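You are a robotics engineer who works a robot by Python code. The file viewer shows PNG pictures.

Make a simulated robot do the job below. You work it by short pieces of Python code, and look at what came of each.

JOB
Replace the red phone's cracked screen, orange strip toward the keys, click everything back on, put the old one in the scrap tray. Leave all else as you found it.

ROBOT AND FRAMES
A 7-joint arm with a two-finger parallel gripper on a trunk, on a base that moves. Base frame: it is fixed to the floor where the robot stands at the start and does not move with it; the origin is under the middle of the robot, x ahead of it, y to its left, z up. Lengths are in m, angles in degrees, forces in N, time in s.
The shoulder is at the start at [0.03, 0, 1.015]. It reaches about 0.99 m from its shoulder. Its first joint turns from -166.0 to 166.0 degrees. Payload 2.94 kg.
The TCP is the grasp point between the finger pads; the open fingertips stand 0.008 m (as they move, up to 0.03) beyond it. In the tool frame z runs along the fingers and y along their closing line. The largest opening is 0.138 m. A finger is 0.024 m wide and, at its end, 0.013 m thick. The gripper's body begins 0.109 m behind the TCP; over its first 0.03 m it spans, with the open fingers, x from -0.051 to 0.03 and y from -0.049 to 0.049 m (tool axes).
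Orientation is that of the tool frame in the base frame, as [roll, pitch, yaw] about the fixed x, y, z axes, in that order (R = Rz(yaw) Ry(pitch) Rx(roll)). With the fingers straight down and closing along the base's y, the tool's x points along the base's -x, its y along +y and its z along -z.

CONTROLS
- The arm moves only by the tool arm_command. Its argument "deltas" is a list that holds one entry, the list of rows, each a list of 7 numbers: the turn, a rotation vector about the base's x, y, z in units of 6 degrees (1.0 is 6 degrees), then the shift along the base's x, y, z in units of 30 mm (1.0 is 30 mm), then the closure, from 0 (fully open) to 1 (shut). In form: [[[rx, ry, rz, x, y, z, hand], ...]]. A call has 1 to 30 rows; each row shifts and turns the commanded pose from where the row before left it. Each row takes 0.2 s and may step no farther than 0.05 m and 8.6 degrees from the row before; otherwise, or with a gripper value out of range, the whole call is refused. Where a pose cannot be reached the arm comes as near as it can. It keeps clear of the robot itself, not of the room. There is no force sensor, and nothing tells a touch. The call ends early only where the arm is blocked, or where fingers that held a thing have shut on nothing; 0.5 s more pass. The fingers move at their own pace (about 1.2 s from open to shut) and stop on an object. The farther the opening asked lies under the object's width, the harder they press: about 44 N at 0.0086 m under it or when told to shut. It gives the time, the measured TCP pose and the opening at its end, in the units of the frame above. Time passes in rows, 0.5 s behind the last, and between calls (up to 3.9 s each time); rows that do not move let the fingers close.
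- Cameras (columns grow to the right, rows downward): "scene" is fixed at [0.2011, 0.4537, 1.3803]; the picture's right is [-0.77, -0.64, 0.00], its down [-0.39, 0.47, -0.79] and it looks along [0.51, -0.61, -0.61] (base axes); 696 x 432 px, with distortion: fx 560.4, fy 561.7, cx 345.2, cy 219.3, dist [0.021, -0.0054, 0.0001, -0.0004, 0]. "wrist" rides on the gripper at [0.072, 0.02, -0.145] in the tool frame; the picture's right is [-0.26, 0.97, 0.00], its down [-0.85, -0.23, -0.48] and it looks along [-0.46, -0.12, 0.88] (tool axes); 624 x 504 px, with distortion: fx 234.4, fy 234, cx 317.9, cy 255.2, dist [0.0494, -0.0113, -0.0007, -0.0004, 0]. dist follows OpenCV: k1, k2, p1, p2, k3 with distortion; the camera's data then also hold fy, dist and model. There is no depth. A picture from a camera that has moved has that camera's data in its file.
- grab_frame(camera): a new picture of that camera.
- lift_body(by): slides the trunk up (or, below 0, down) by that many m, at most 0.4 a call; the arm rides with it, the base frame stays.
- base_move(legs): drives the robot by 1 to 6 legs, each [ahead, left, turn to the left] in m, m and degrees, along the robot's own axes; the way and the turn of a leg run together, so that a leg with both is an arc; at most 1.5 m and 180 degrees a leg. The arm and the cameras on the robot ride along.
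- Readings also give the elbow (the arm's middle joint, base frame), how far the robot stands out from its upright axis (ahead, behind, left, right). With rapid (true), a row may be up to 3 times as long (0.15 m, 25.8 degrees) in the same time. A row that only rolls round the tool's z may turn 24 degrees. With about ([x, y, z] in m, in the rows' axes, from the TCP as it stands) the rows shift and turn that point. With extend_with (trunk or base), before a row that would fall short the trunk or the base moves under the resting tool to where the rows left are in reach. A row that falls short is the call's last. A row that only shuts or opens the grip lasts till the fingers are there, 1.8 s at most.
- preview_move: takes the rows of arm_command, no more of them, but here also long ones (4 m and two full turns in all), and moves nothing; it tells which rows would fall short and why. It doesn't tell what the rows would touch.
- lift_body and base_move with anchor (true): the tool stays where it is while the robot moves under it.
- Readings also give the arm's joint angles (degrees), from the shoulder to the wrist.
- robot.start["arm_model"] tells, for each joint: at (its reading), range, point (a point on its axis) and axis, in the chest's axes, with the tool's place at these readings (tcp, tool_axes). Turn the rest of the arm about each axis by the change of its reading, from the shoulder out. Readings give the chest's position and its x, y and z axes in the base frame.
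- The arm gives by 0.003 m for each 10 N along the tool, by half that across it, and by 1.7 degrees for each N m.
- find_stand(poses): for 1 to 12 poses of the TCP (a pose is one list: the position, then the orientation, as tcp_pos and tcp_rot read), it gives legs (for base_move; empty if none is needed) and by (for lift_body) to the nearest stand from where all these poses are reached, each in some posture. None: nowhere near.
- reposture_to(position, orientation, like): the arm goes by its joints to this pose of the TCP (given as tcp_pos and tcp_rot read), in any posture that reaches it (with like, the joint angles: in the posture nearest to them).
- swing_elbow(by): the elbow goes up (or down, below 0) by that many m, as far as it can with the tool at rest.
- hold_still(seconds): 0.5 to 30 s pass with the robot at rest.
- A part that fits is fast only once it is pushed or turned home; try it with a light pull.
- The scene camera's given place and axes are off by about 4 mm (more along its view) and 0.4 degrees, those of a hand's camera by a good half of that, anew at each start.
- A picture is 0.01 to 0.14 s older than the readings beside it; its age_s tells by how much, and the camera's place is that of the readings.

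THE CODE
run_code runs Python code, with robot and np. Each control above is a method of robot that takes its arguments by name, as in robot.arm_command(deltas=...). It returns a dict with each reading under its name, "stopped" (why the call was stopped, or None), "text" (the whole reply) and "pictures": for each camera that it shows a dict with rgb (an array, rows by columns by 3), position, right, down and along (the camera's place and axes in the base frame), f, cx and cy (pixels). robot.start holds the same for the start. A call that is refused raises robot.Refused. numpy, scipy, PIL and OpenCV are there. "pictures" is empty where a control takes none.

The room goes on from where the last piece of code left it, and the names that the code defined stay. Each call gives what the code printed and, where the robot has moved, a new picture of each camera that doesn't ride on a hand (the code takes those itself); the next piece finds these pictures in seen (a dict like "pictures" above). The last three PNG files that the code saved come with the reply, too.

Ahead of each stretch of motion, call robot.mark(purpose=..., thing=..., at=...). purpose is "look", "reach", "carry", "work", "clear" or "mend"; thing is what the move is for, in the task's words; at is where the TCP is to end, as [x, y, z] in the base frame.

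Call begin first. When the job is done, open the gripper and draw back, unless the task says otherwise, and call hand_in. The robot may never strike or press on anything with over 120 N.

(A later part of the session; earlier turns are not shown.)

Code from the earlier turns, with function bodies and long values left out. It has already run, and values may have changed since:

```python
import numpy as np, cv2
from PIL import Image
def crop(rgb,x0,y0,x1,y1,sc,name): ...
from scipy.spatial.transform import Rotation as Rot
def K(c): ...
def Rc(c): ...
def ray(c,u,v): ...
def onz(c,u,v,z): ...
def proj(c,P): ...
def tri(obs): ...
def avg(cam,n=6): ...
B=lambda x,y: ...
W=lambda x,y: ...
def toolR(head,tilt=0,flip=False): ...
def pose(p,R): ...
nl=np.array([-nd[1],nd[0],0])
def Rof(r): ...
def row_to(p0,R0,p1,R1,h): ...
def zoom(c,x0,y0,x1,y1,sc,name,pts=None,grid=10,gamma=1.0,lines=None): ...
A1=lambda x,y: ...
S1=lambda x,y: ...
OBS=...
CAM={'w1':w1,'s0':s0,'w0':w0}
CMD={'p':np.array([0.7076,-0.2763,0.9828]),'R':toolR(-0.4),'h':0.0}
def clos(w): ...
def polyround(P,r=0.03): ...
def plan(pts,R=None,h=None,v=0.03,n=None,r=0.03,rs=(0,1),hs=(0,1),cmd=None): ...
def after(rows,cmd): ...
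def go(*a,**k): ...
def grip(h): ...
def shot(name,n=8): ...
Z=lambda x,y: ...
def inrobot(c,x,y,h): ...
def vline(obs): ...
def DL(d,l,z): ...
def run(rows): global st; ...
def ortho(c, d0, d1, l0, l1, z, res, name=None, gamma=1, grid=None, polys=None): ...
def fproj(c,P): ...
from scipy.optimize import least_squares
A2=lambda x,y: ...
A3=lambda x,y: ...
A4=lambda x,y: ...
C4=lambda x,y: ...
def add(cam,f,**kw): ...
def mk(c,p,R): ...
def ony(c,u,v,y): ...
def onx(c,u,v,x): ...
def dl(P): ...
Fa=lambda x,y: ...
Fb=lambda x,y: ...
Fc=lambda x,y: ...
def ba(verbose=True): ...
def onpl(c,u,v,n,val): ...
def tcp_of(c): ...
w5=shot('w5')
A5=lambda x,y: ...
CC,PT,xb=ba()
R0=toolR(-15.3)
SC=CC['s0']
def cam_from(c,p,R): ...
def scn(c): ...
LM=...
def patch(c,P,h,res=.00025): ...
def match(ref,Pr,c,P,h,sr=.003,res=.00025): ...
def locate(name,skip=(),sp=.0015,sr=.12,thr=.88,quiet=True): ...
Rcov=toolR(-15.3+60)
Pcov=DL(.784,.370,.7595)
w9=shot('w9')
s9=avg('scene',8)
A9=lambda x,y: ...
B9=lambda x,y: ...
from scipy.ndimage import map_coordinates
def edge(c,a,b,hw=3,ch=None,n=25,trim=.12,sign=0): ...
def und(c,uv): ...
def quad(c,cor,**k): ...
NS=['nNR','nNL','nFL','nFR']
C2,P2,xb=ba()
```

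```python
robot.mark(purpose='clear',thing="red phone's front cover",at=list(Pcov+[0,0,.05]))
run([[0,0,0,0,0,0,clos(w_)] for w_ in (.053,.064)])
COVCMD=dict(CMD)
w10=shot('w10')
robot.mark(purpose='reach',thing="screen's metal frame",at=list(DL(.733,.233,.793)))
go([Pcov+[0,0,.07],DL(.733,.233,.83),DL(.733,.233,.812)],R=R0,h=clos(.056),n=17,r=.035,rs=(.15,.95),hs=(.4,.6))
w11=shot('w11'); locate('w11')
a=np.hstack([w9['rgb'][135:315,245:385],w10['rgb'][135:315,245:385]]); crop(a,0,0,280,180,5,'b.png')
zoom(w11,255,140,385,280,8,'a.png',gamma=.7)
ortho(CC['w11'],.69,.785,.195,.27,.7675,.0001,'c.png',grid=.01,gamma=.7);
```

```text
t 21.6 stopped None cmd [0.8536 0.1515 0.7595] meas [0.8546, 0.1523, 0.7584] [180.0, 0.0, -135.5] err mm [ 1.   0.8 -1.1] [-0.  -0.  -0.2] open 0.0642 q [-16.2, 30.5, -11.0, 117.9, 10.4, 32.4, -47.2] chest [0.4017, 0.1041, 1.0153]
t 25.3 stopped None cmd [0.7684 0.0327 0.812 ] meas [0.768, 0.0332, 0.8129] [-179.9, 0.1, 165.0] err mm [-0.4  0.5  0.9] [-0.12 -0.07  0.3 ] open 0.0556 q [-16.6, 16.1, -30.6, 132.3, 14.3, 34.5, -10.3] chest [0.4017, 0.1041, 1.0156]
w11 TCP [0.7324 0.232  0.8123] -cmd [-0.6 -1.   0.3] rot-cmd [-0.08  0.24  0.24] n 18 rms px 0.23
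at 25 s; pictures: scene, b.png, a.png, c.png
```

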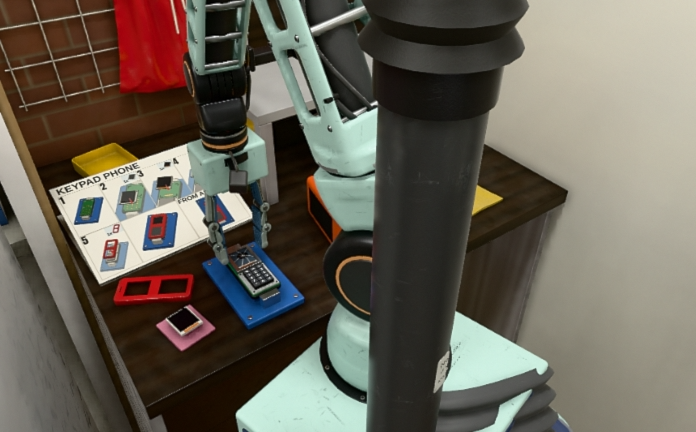

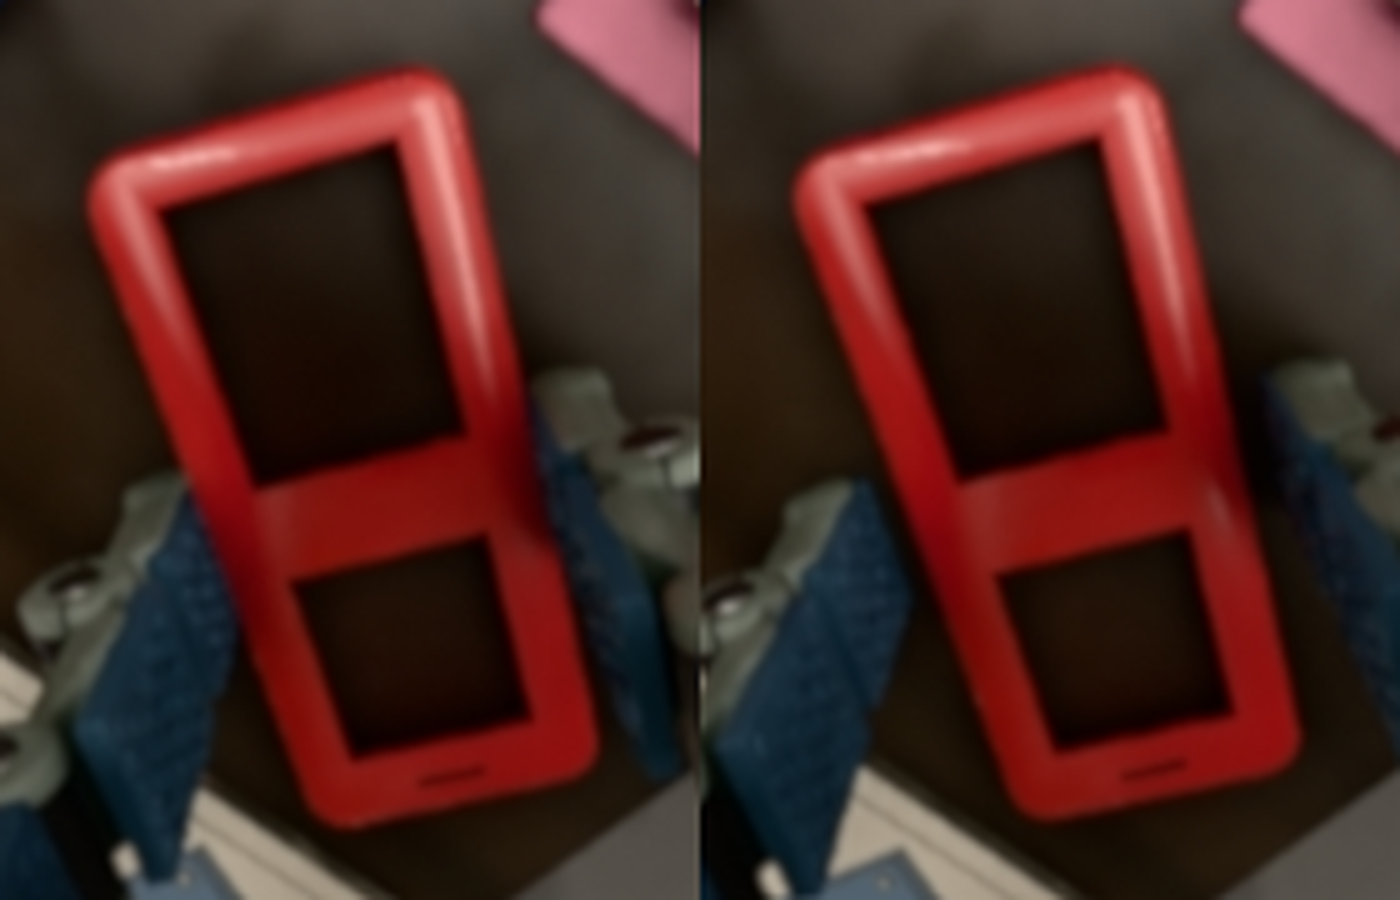

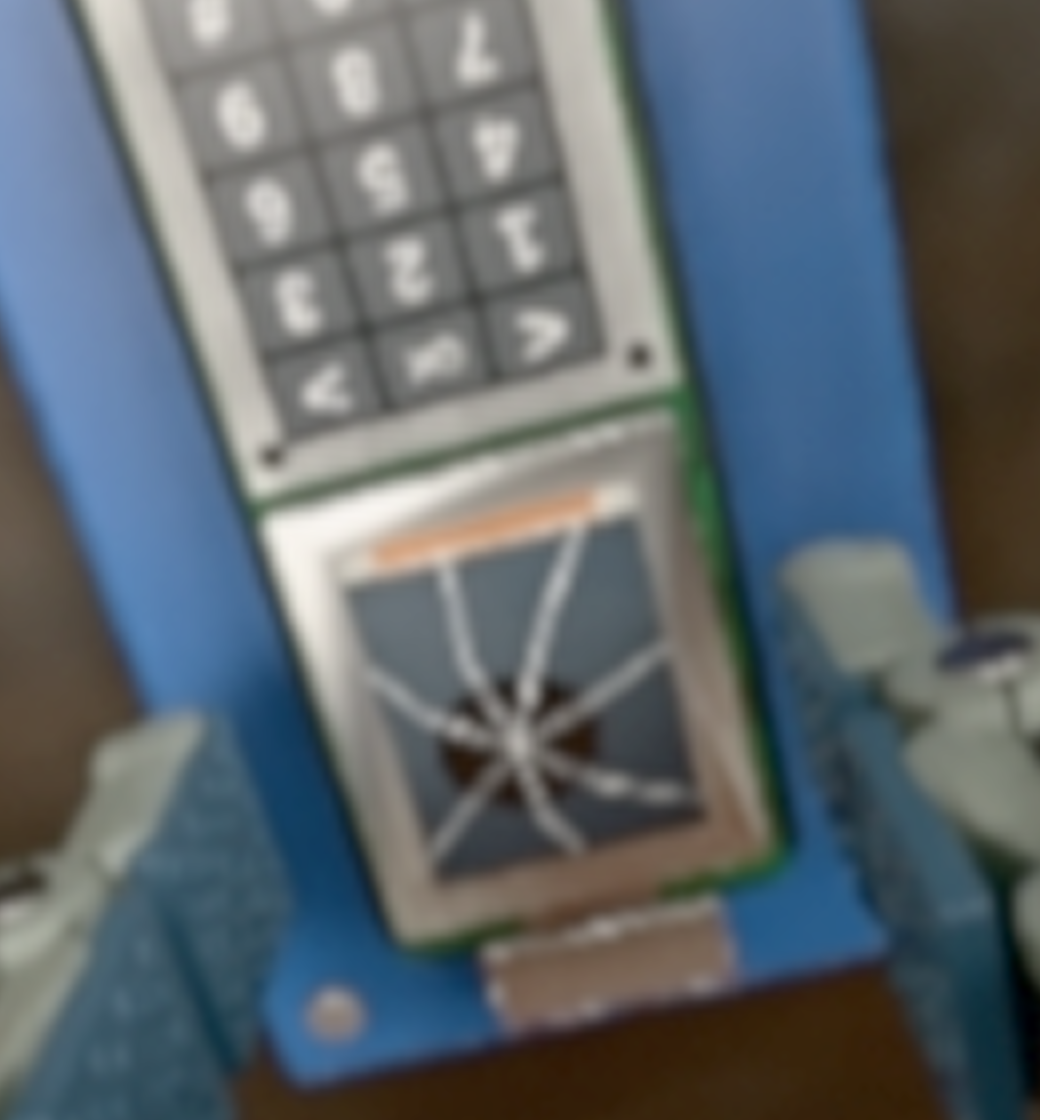

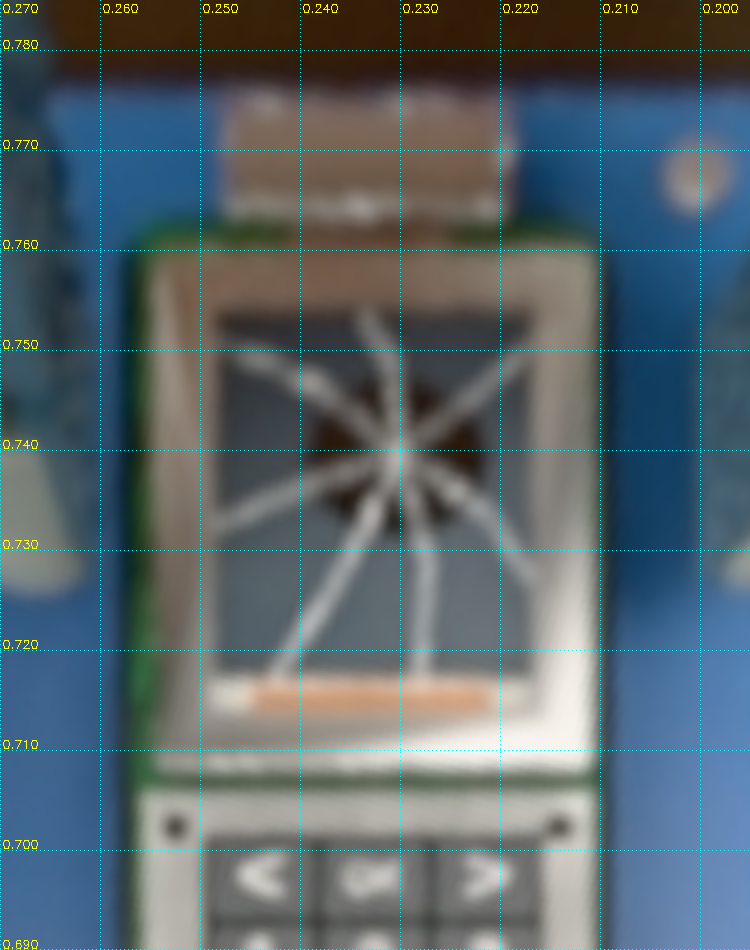

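```python
def pnp(name,ob,sp=.0015,sr=.15):
    c=CAM[name]; p0,Rr=c['cmd']['p'],c['cmd']['R']
    pz=lambda x:(p0+x[:3]*sp,Rot.from_rotvec(np.radians(x[3:]*sr))*Rr)
    f=lambda x:np.r_[x,((fproj(cam_from(c,*pz(x)),np.array([o[0] for o in ob]))-[o[1] for o in ob])/.3).ravel()]
    sol=least_squares(f,np.zeros(6),loss='soft_l1'); p,R=pz(sol.x); CC[name]=cam_from(c,p,R);CC[name]['p']=p;CC[name]['R']=R; print(dl(p),sol.fun[6:]*.3)
off=DL(.0002,.00045,-.0004)
pnp('w9',[(P2[k]-off,uv) for k in P2 for c,uv in OBS[k] if c=='w9'])
A11=lambda x,y:(255+x/8,140+y/8); S9=lambda x,y:(212+x/15,235+y/15)
def T(*o):
    P,e=tri([((SC if c=='s' else CC[c]),*uv) for c,uv in o]); return dl(P),e
print('inner',T(('w9',A9(752,238)),('w11',A11(707,815))))
print('outer',T(('w9',A9(783,367)),('w11',A11(779,845))))
print('crack end',T(('w9',A9(775,200)),('w11',A11(700,797))))
print('pinL',T(('s',S9(420,583)),('w11',A11(638,356))))
print('tab',T(('w9',A9(627,290)),('w11',A11(660,900))))
for uv in [(985,0),(900,160),(805,352),(885,0)]: print('frame side',dl(onpl(CC['w9'],*A9(*uv),nl,.255)))
for uv in [(1065,0),(1090,0),(1128,0),(1160,0)]: print('board side',dl(onpl(CC['w9'],*A9(*uv),nl,.2565)),dl(onpl(CC['w9'],*A9(*uv),nl,.2578)),dl(onpl(CC['w9'],*A9(*uv),nl,.259)))
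ims=[]
for z in (.759,.7605,.762):
    ims.append(np.vstack([ortho(CC[k],.735,.785,.20,.27,z,.00015,grid=.01,gamma=.6) for k in('w9','w11')]))
Image.fromarray(np.hstack(ims)).save('a.png')
zoom(w5,430,95,520,200,10,'b.png',gamma=.7)
zoom(w9,0,270,220,450,5,'c.png')
```

```text
[0.7845 0.3679 0.7597] [ 0.1191 -0.0596  0.095  -0.2311 -0.476  -0.0768 -1.1584  0.1268  0.1597
 -0.1436  0.1878  0.2095  0.0705  0.2727 -0.845  -0.0653  0.5042 -0.0749
  0.006   0.3227]
inner (array([0.7543, 0.2485, 0.7654]), [array([ 0., -0.]), array([-0.,  0.])])
outer (array([0.7592, 0.2555, 0.7678]), [array([ 0.8, -0.1]), array([-0.1,  0.3])])
crack end (array([0.7512, 0.2485, 0.7657]), [array([-1.2,  0.1]), array([ 0.2, -0.5])])
pinL (array([0.703 , 0.2527, 0.7643]), [array([ 0.2, -0. ]), array([0.3, 0.1])])
tab (array([0.7655, 0.2409, 0.7614]), [array([-0.3,  0. ]), array([ 0. , -0.1])])
frame side [0.7294 0.255  0.7667]
frame side [0.7416 0.255  0.7666]
frame side [0.7578 0.255  0.7653]
frame side [0.7345 0.255  0.778 ]
board side [0.7248 0.2565 0.7599] [0.725  0.2578 0.7632] [0.7251 0.259  0.7662]
board side [0.7233 0.2565 0.7564] [0.7235 0.2578 0.7597] [0.7236 0.259  0.7628]
board side [0.7207 0.2565 0.7506] [0.7209 0.2578 0.7541] [0.7212 0.259  0.7573]
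board side [0.7184 0.2565 0.7454] [0.7187 0.2578 0.749 ] [0.7189 0.259  0.7523]
at 25 s; pictures: a.png, b.png, c.png
```

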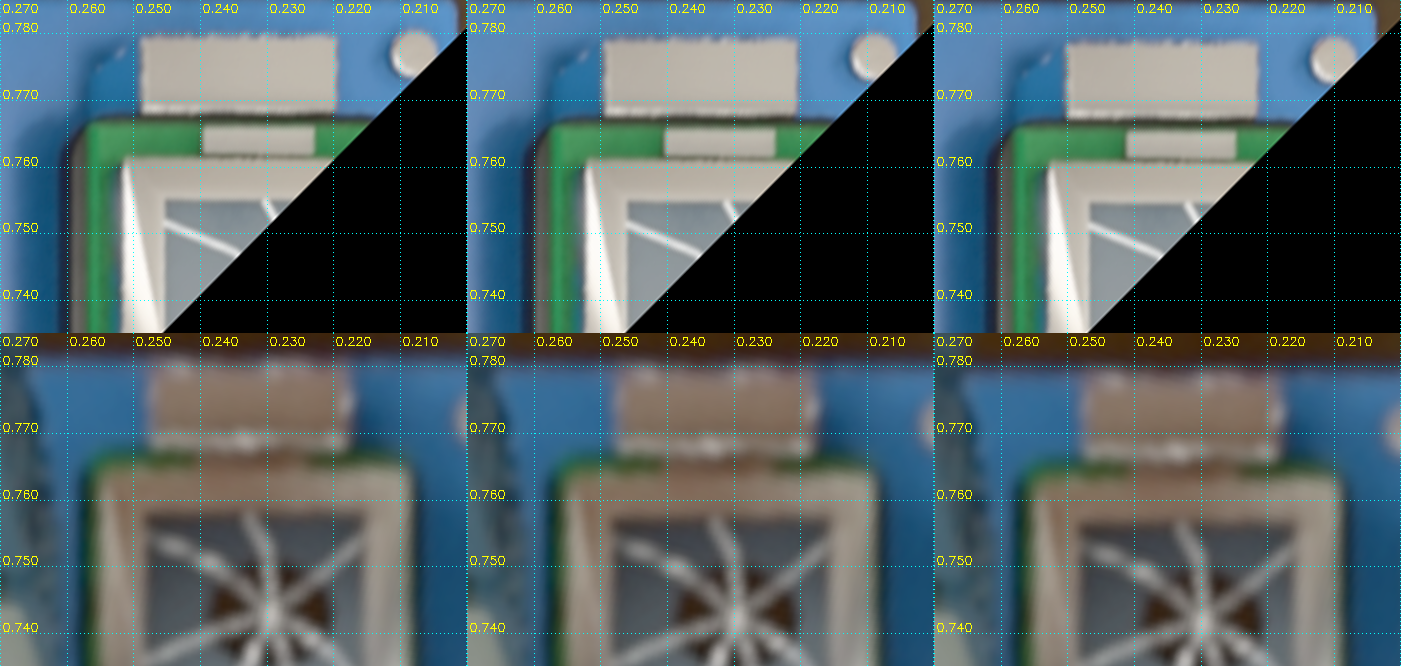

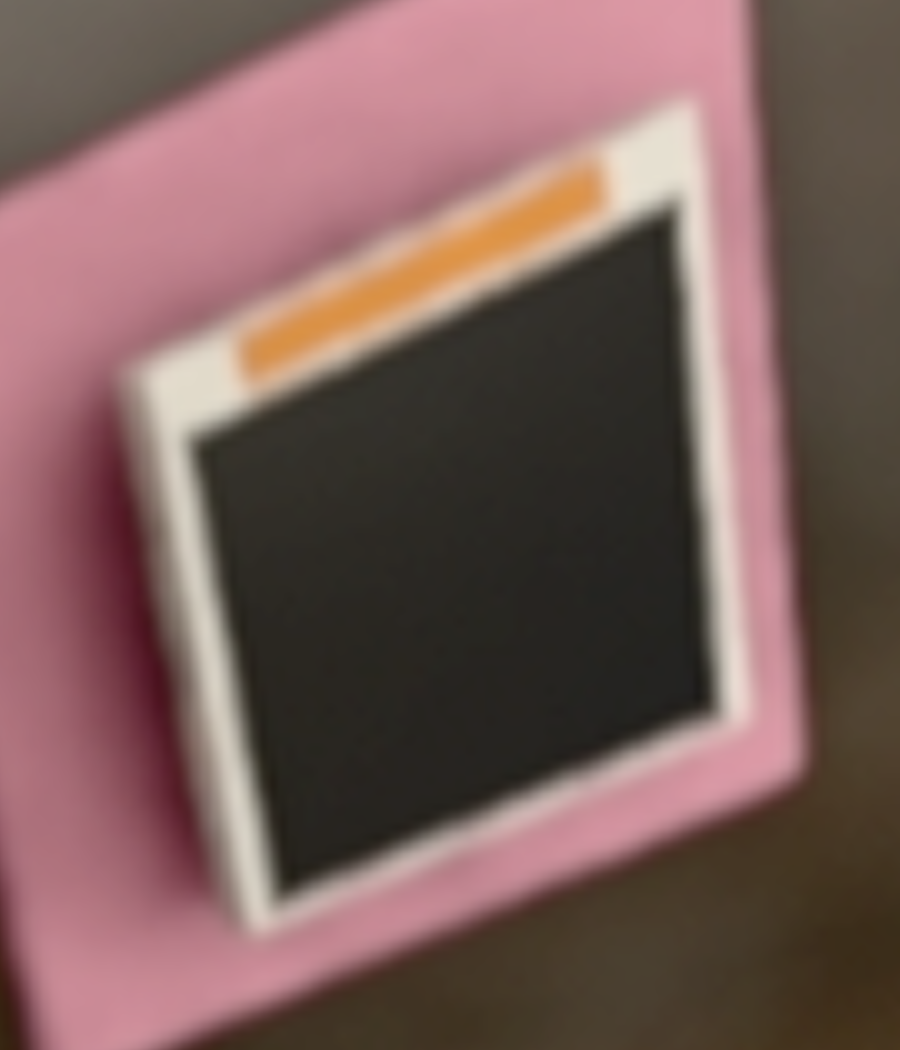

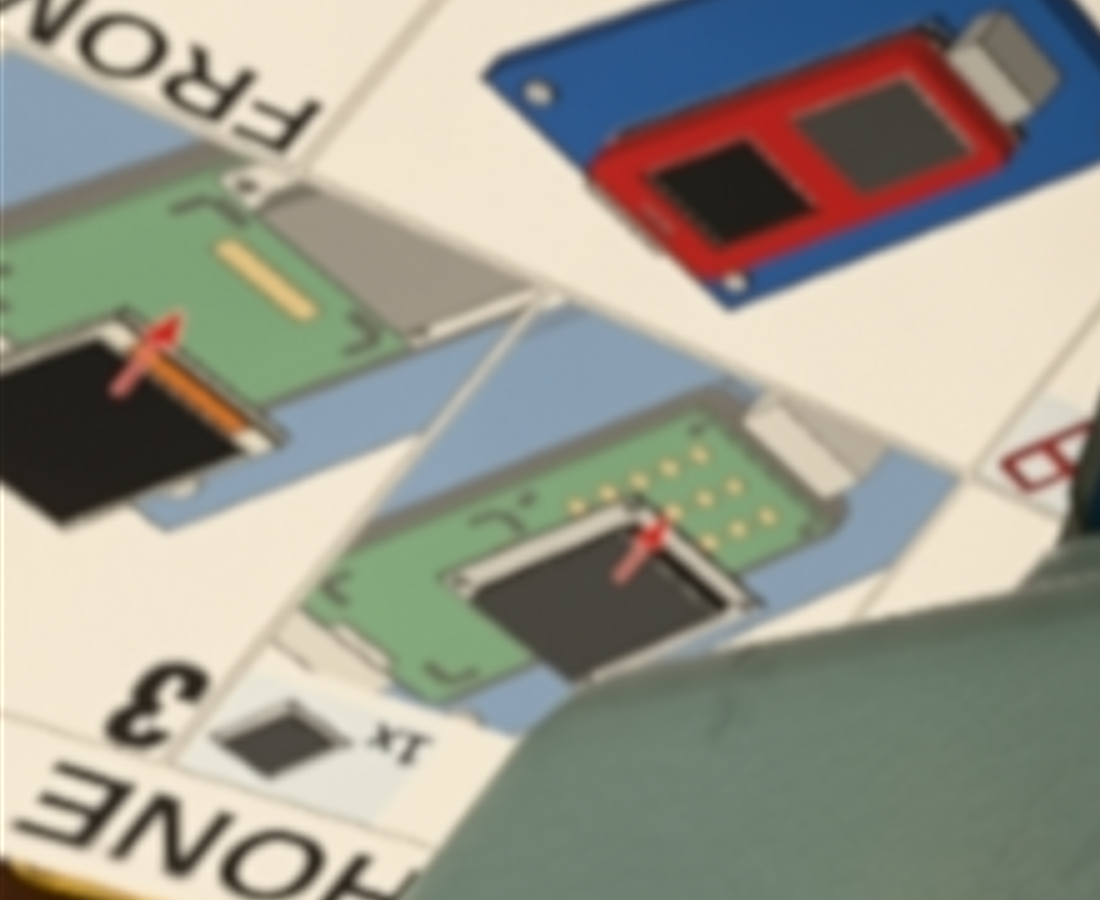

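```python
CMD['p']=CMD['p']+DL(-.0003,-.0005,0)
R0=Rot.from_rotvec(np.radians([.08,-.1,-.1]))*toolR(-15.3)
Pfr=DL(.7355,.2329,.7913)
robot.mark(purpose='reach',thing="screen's metal frame",at=list(Pfr))
go([Pfr],R=R0,h=clos(.051),n=4)
w12=shot('w12'); locate('w12')
zoom(w12,255,160,385,300,8,'a.png',gamma=.7)
s12=avg('scene',8); zoom(s12,212,235,292,305,15,'c.png',gamma=.7)
```

```text
t 26.6 stopped None cmd [0.7708 0.0319 0.7913] meas [0.7715, 0.0332, 0.7902] [-179.9, 0.1, 165.0] err mm [ 0.7  1.3 -1.1] [-0.2   0.03  0.4 ] open 0.0526 q [-14.3, 19.8, -28.3, 132.3, 17.7, 31.3, -13.3] chest [0.4016, 0.1041, 1.0156]
w12 TCP [0.7362 0.2332 0.7906] -cmd [ 0.7  0.3 -0.7] rot-cmd [-0.28  0.33  0.41] n 18 rms px 0.31
at 27 s; pictures: scene, a.png, c.png
```

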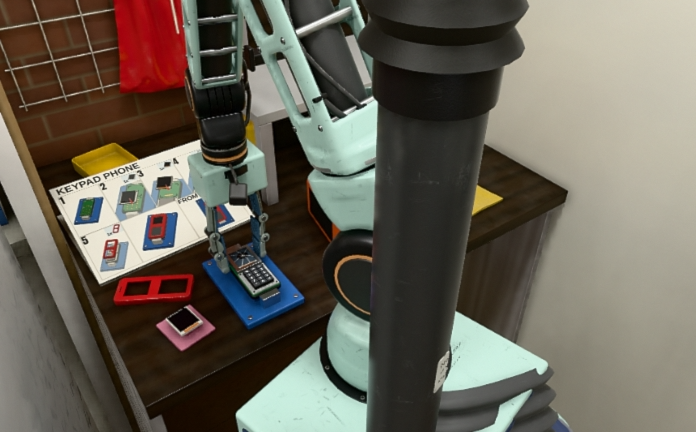

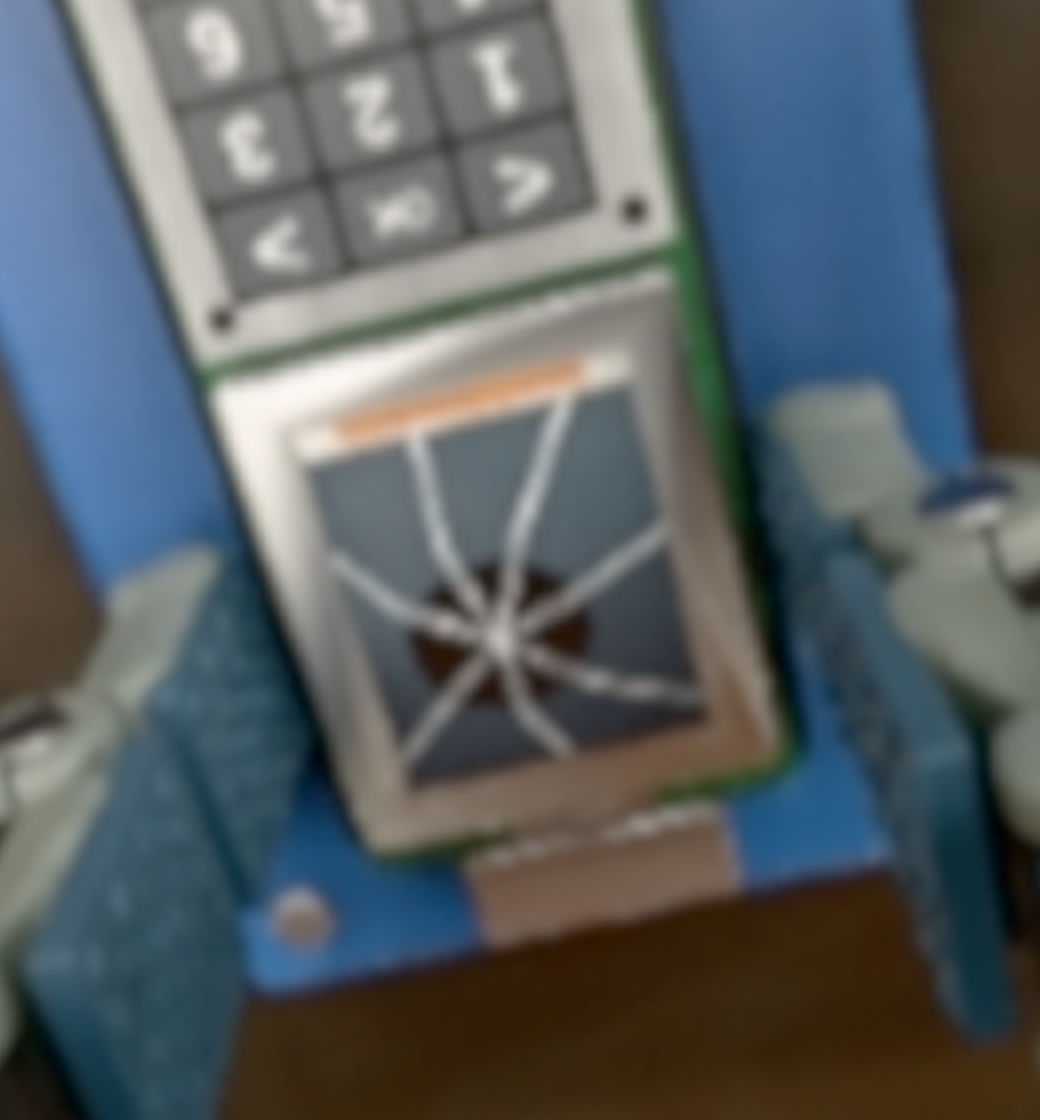

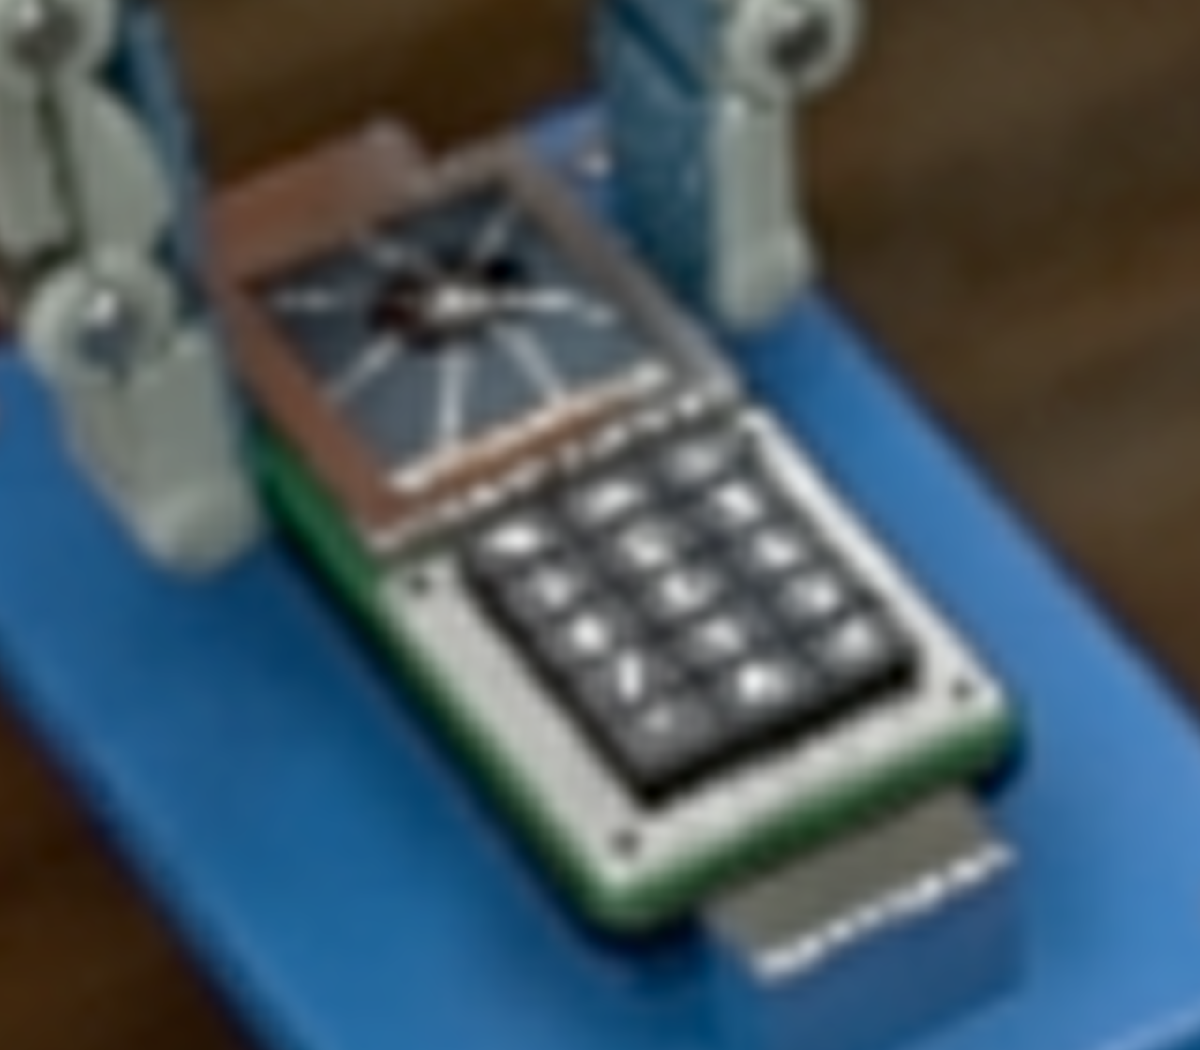

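```python
LM=[m for m in LM if m[0] not in('k#','k*','k<','k>')]
locate('w11'); c=CC['w11']
LM+=[('k'+n,c,DL(d,l,z),h) for n,d,l,z,h in [('#',.663,.2225,.770,.004),('*',.6635,.2445,.770,.004),('<',.697,.244,.770,.004),('>',.697,.222,.770,.004),('pinL',.703,.2527,.7635,.003)]]
locate('w12')
robot.mark(purpose='reach',thing="screen's metal frame",at=list(Pfr))
run([[0,0,0,0,0,.0005/.03,clos(.0495)],[0,0,0,0,0,0,clos(.0365)]])
w13=shot('w13'); locate('w13')
zoom(w13,255,160,385,300,8,'a.png',gamma=.7)
```

```text
w11 TCP [0.7322 0.2319 0.8121] -cmd [-0.8 -1.1  0.1] rot-cmd [-0.07  0.11  0.23] n 14 rms px 0.2 
w12 TCP [0.736  0.2331 0.7904] -cmd [ 0.5  0.2 -0.9] rot-cmd [-0.27  0.21  0.39] n 19 rms px 0.25 
t 27.5 stopped None cmd [0.7708 0.0319 0.7918] meas [0.7715, 0.0335, 0.79] [-180.0, 0.2, 164.7] err mm [ 0.7  1.6 -1.8] [-0.13 -0.09  0.1 ] open 0.0515 q [-14.4, 19.8, -28.3, 132.3, 17.8, 31.2, -13.0] chest [0.4017, 0.1041, 1.0156]
w13 TCP [0.736  0.2333 0.7904] -cmd [ 0.5  0.4 -1.4] rot-cmd [-0.21  0.14  0.07] n 19 rms px 0.27
at 28 s; pictures: scene, a.png
```

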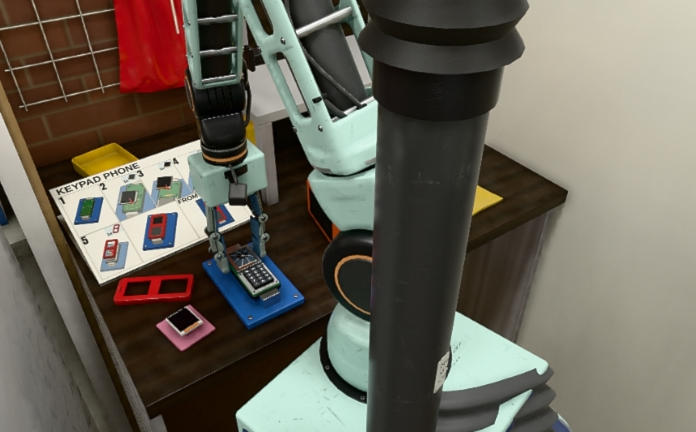

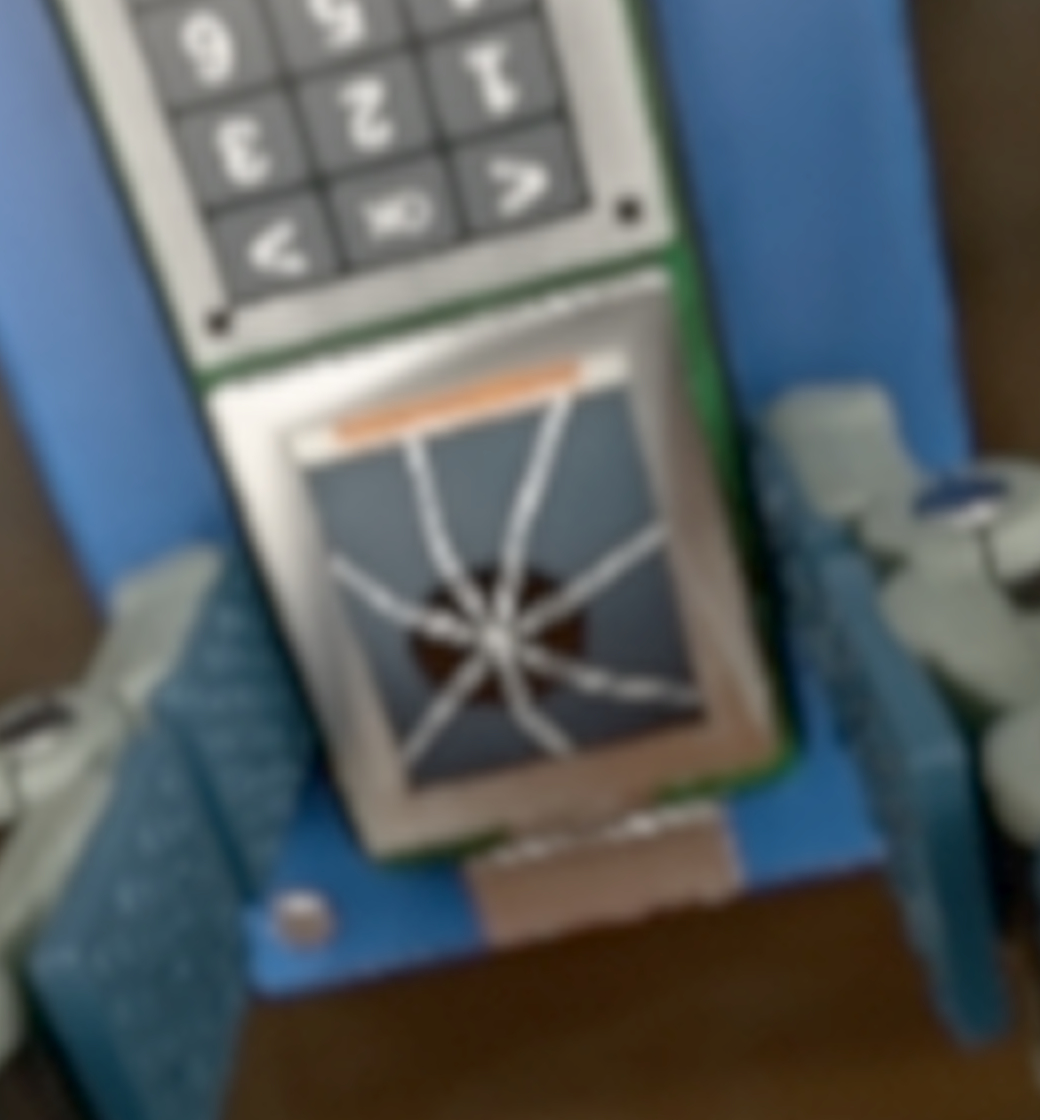

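```python
robot.mark(purpose='mend',thing="screen's metal frame",at=list(Pfr+[0,0,.001]))
def zr(dz,w_=None,dd=0,dl_=0): return [0,0,0]+[float(v) for v in DL(dd,dl_,dz)/.03]+[CMD['h'] if w_ is None else clos(w_)]
run([zr(0,.055),zr(.003,.055),zr(0,.055),zr(0,.048),zr(-.002,.048),zr(-.0022,.048)])
w14=shot('w14'); locate('w14')
zoom(w14,255,160,385,300,8,'a.png',gamma=.7)
s14=avg('scene',8); zoom(s14,212,235,292,305,15,'c.png',gamma=.7)
```

```text
t 29.3 stopped None cmd [0.7708 0.0319 0.7906] meas [0.7716, 0.0329, 0.7932] [-180.0, 0.3, 164.7] err mm [0.8 1.  2.6] [-0.16 -0.19  0.1 ] open 0.0497 q [-14.6, 19.5, -28.5, 132.3, 17.4, 31.5, -12.6] chest [0.4012, 0.1042, 1.0158]
w14 TCP [0.736  0.2334 0.7931] -cmd [0.5 0.5 2.5] rot-cmd [-0.23  0.03  0.02] n 18 rms px 0.34
at 29 s; pictures: scene, a.png, c.png
```

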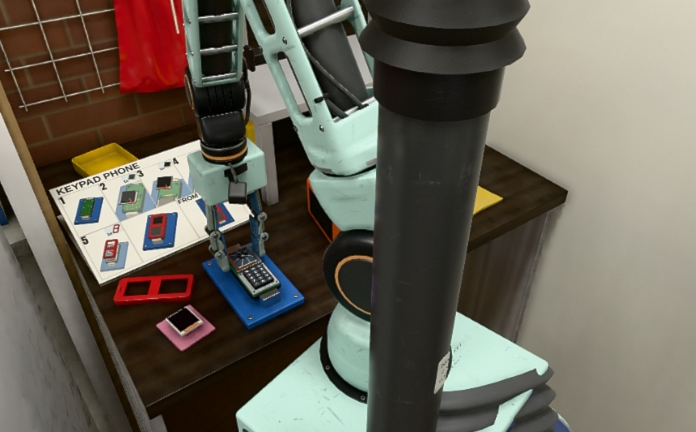

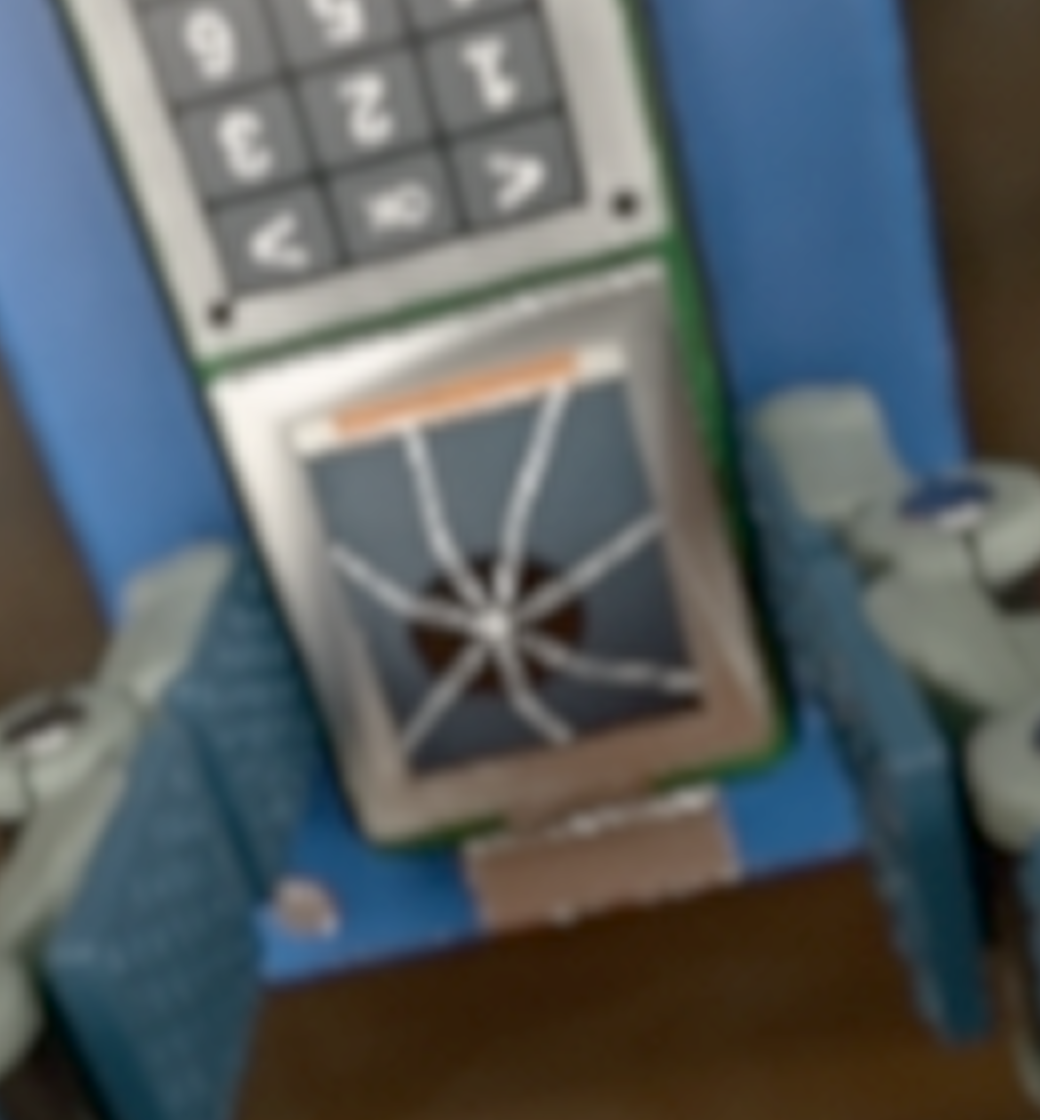

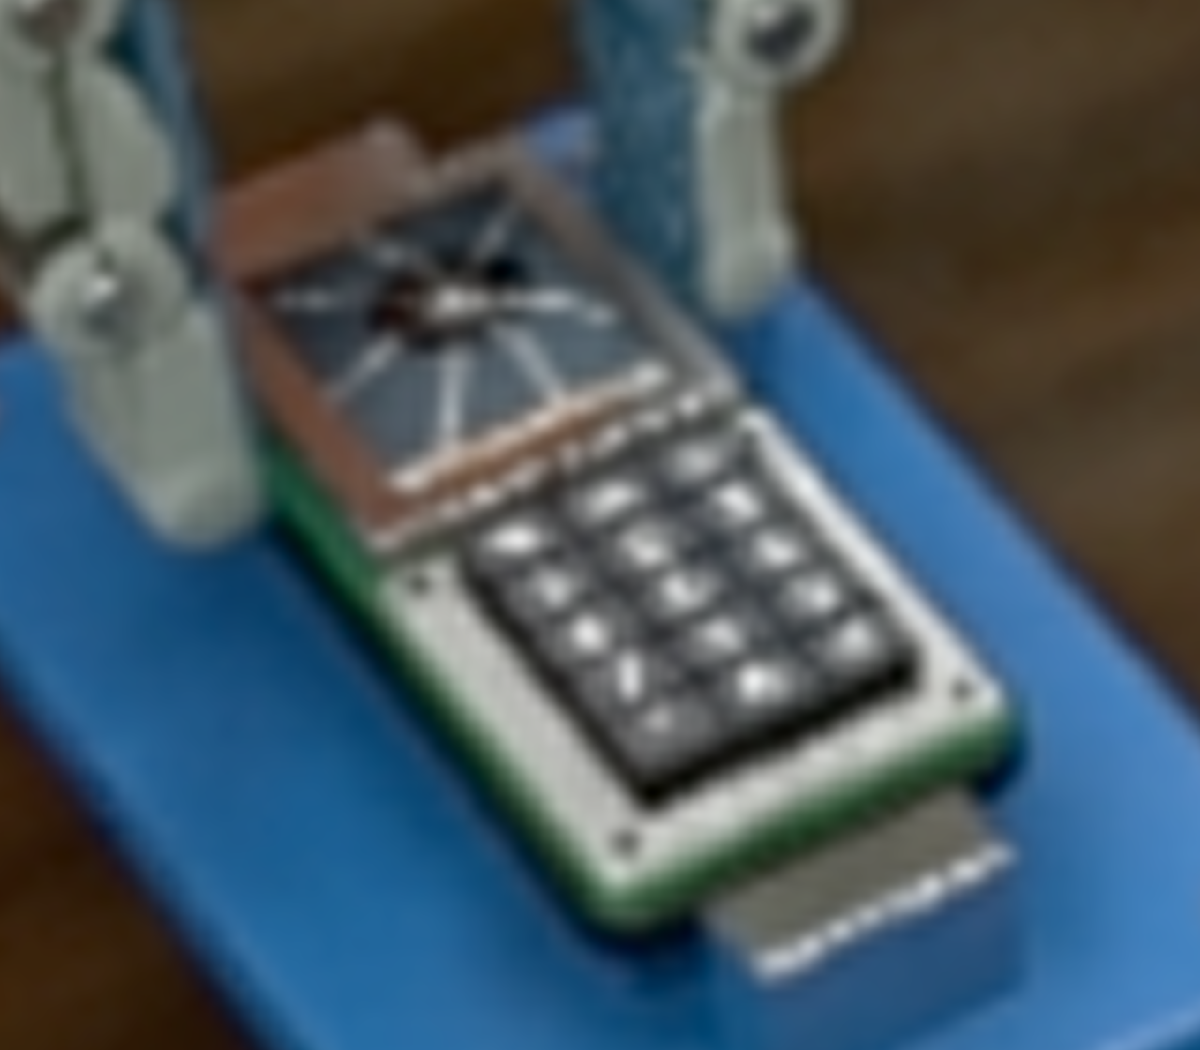

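```python
robot.mark(purpose='reach',thing="screen's metal frame",at=list(DL(.7355,.2329,.794)))
run([zr(.0038,.048),zr(0,.048),zr(0,.037)])
w15=shot('w15'); locate('w15'); FRCMD=dict(CMD)
zoom(w15,255,160,385,300,8,'a.png',gamma=.7)
```

```text
t 30.3 stopped None cmd [0.7708 0.0319 0.7944] meas [0.7717, 0.0331, 0.7933] [-179.6, 0.0, 164.7] err mm [ 0.9  1.2 -1.1] [-0.47  0.21  0.1 ] open 0.0484 q [-15.0, 19.4, -28.7, 132.2, 17.0, 31.6, -12.0] chest [0.4017, 0.1042, 1.0156]
w15 TCP [0.736  0.2335 0.7932] -cmd [ 0.5  0.6 -1.2] rot-cmd [-0.3   0.12  0.05] n 18 rms px 0.4
at 30 s; pictures: scene, a.png
```

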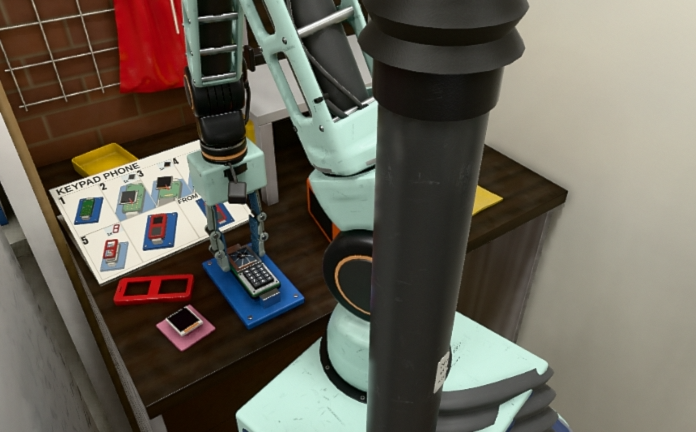

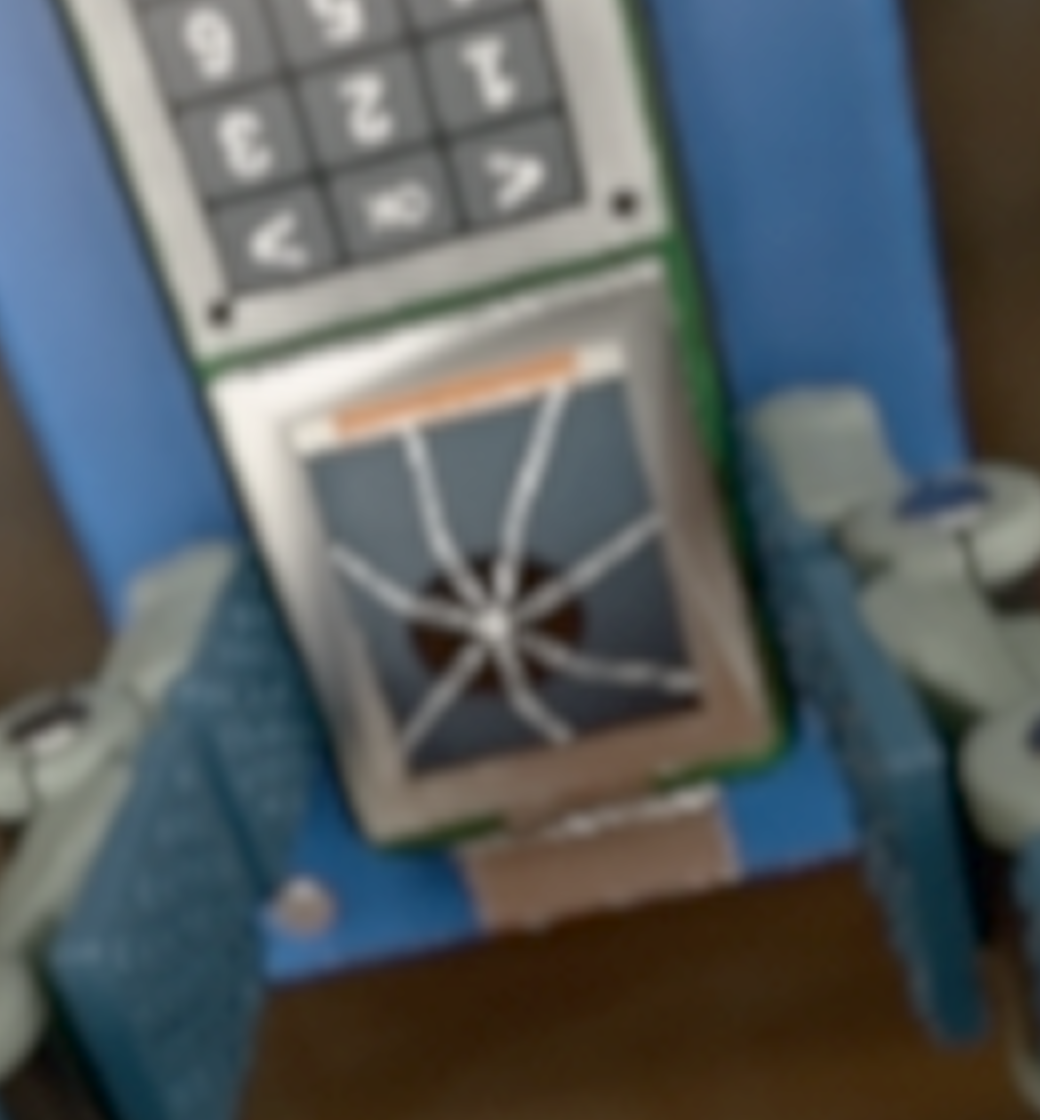

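```python
s15=avg('scene',12)
p,R=CC['w15']['p'],CC['w15']['R']; w_=.0484
Q=[]
for s_ in(-1,1):
    Q+=[[.0119,s_*(w_/2+.0131),.0296-.0349],[.0119,s_*(w_/2+.0139),.0296-.0746],[.0113,s_*w_/2,.0296],[-.0113,s_*w_/2,.0296]]
Qw=p+R.apply(np.array(Q))
ex=[PT['crack'],DL(.703,.2527,.7635),DL(.7095,.2545,.766),DL(.7095,.2105,.766),DL(.7615,.2105,.766),PT['scrFL'],PT['scrFR']]
zoom(s15,200,215,290,295,13,'a.png',gamma=.7,pts=fproj(SC,np.r_[Qw,ex]))
zoom(w15,225,180,420,310,7,'b.png',gamma=.6,pts=fproj(CC['w15'],np.r_[Qw,ex]))
ortho(CC['w15'],.69,.785,.195,.27,.766,.0001,'c.png',grid=.01,gamma=.6);
```

```text
at 30 s; pictures: a.png, b.png, c.png
```

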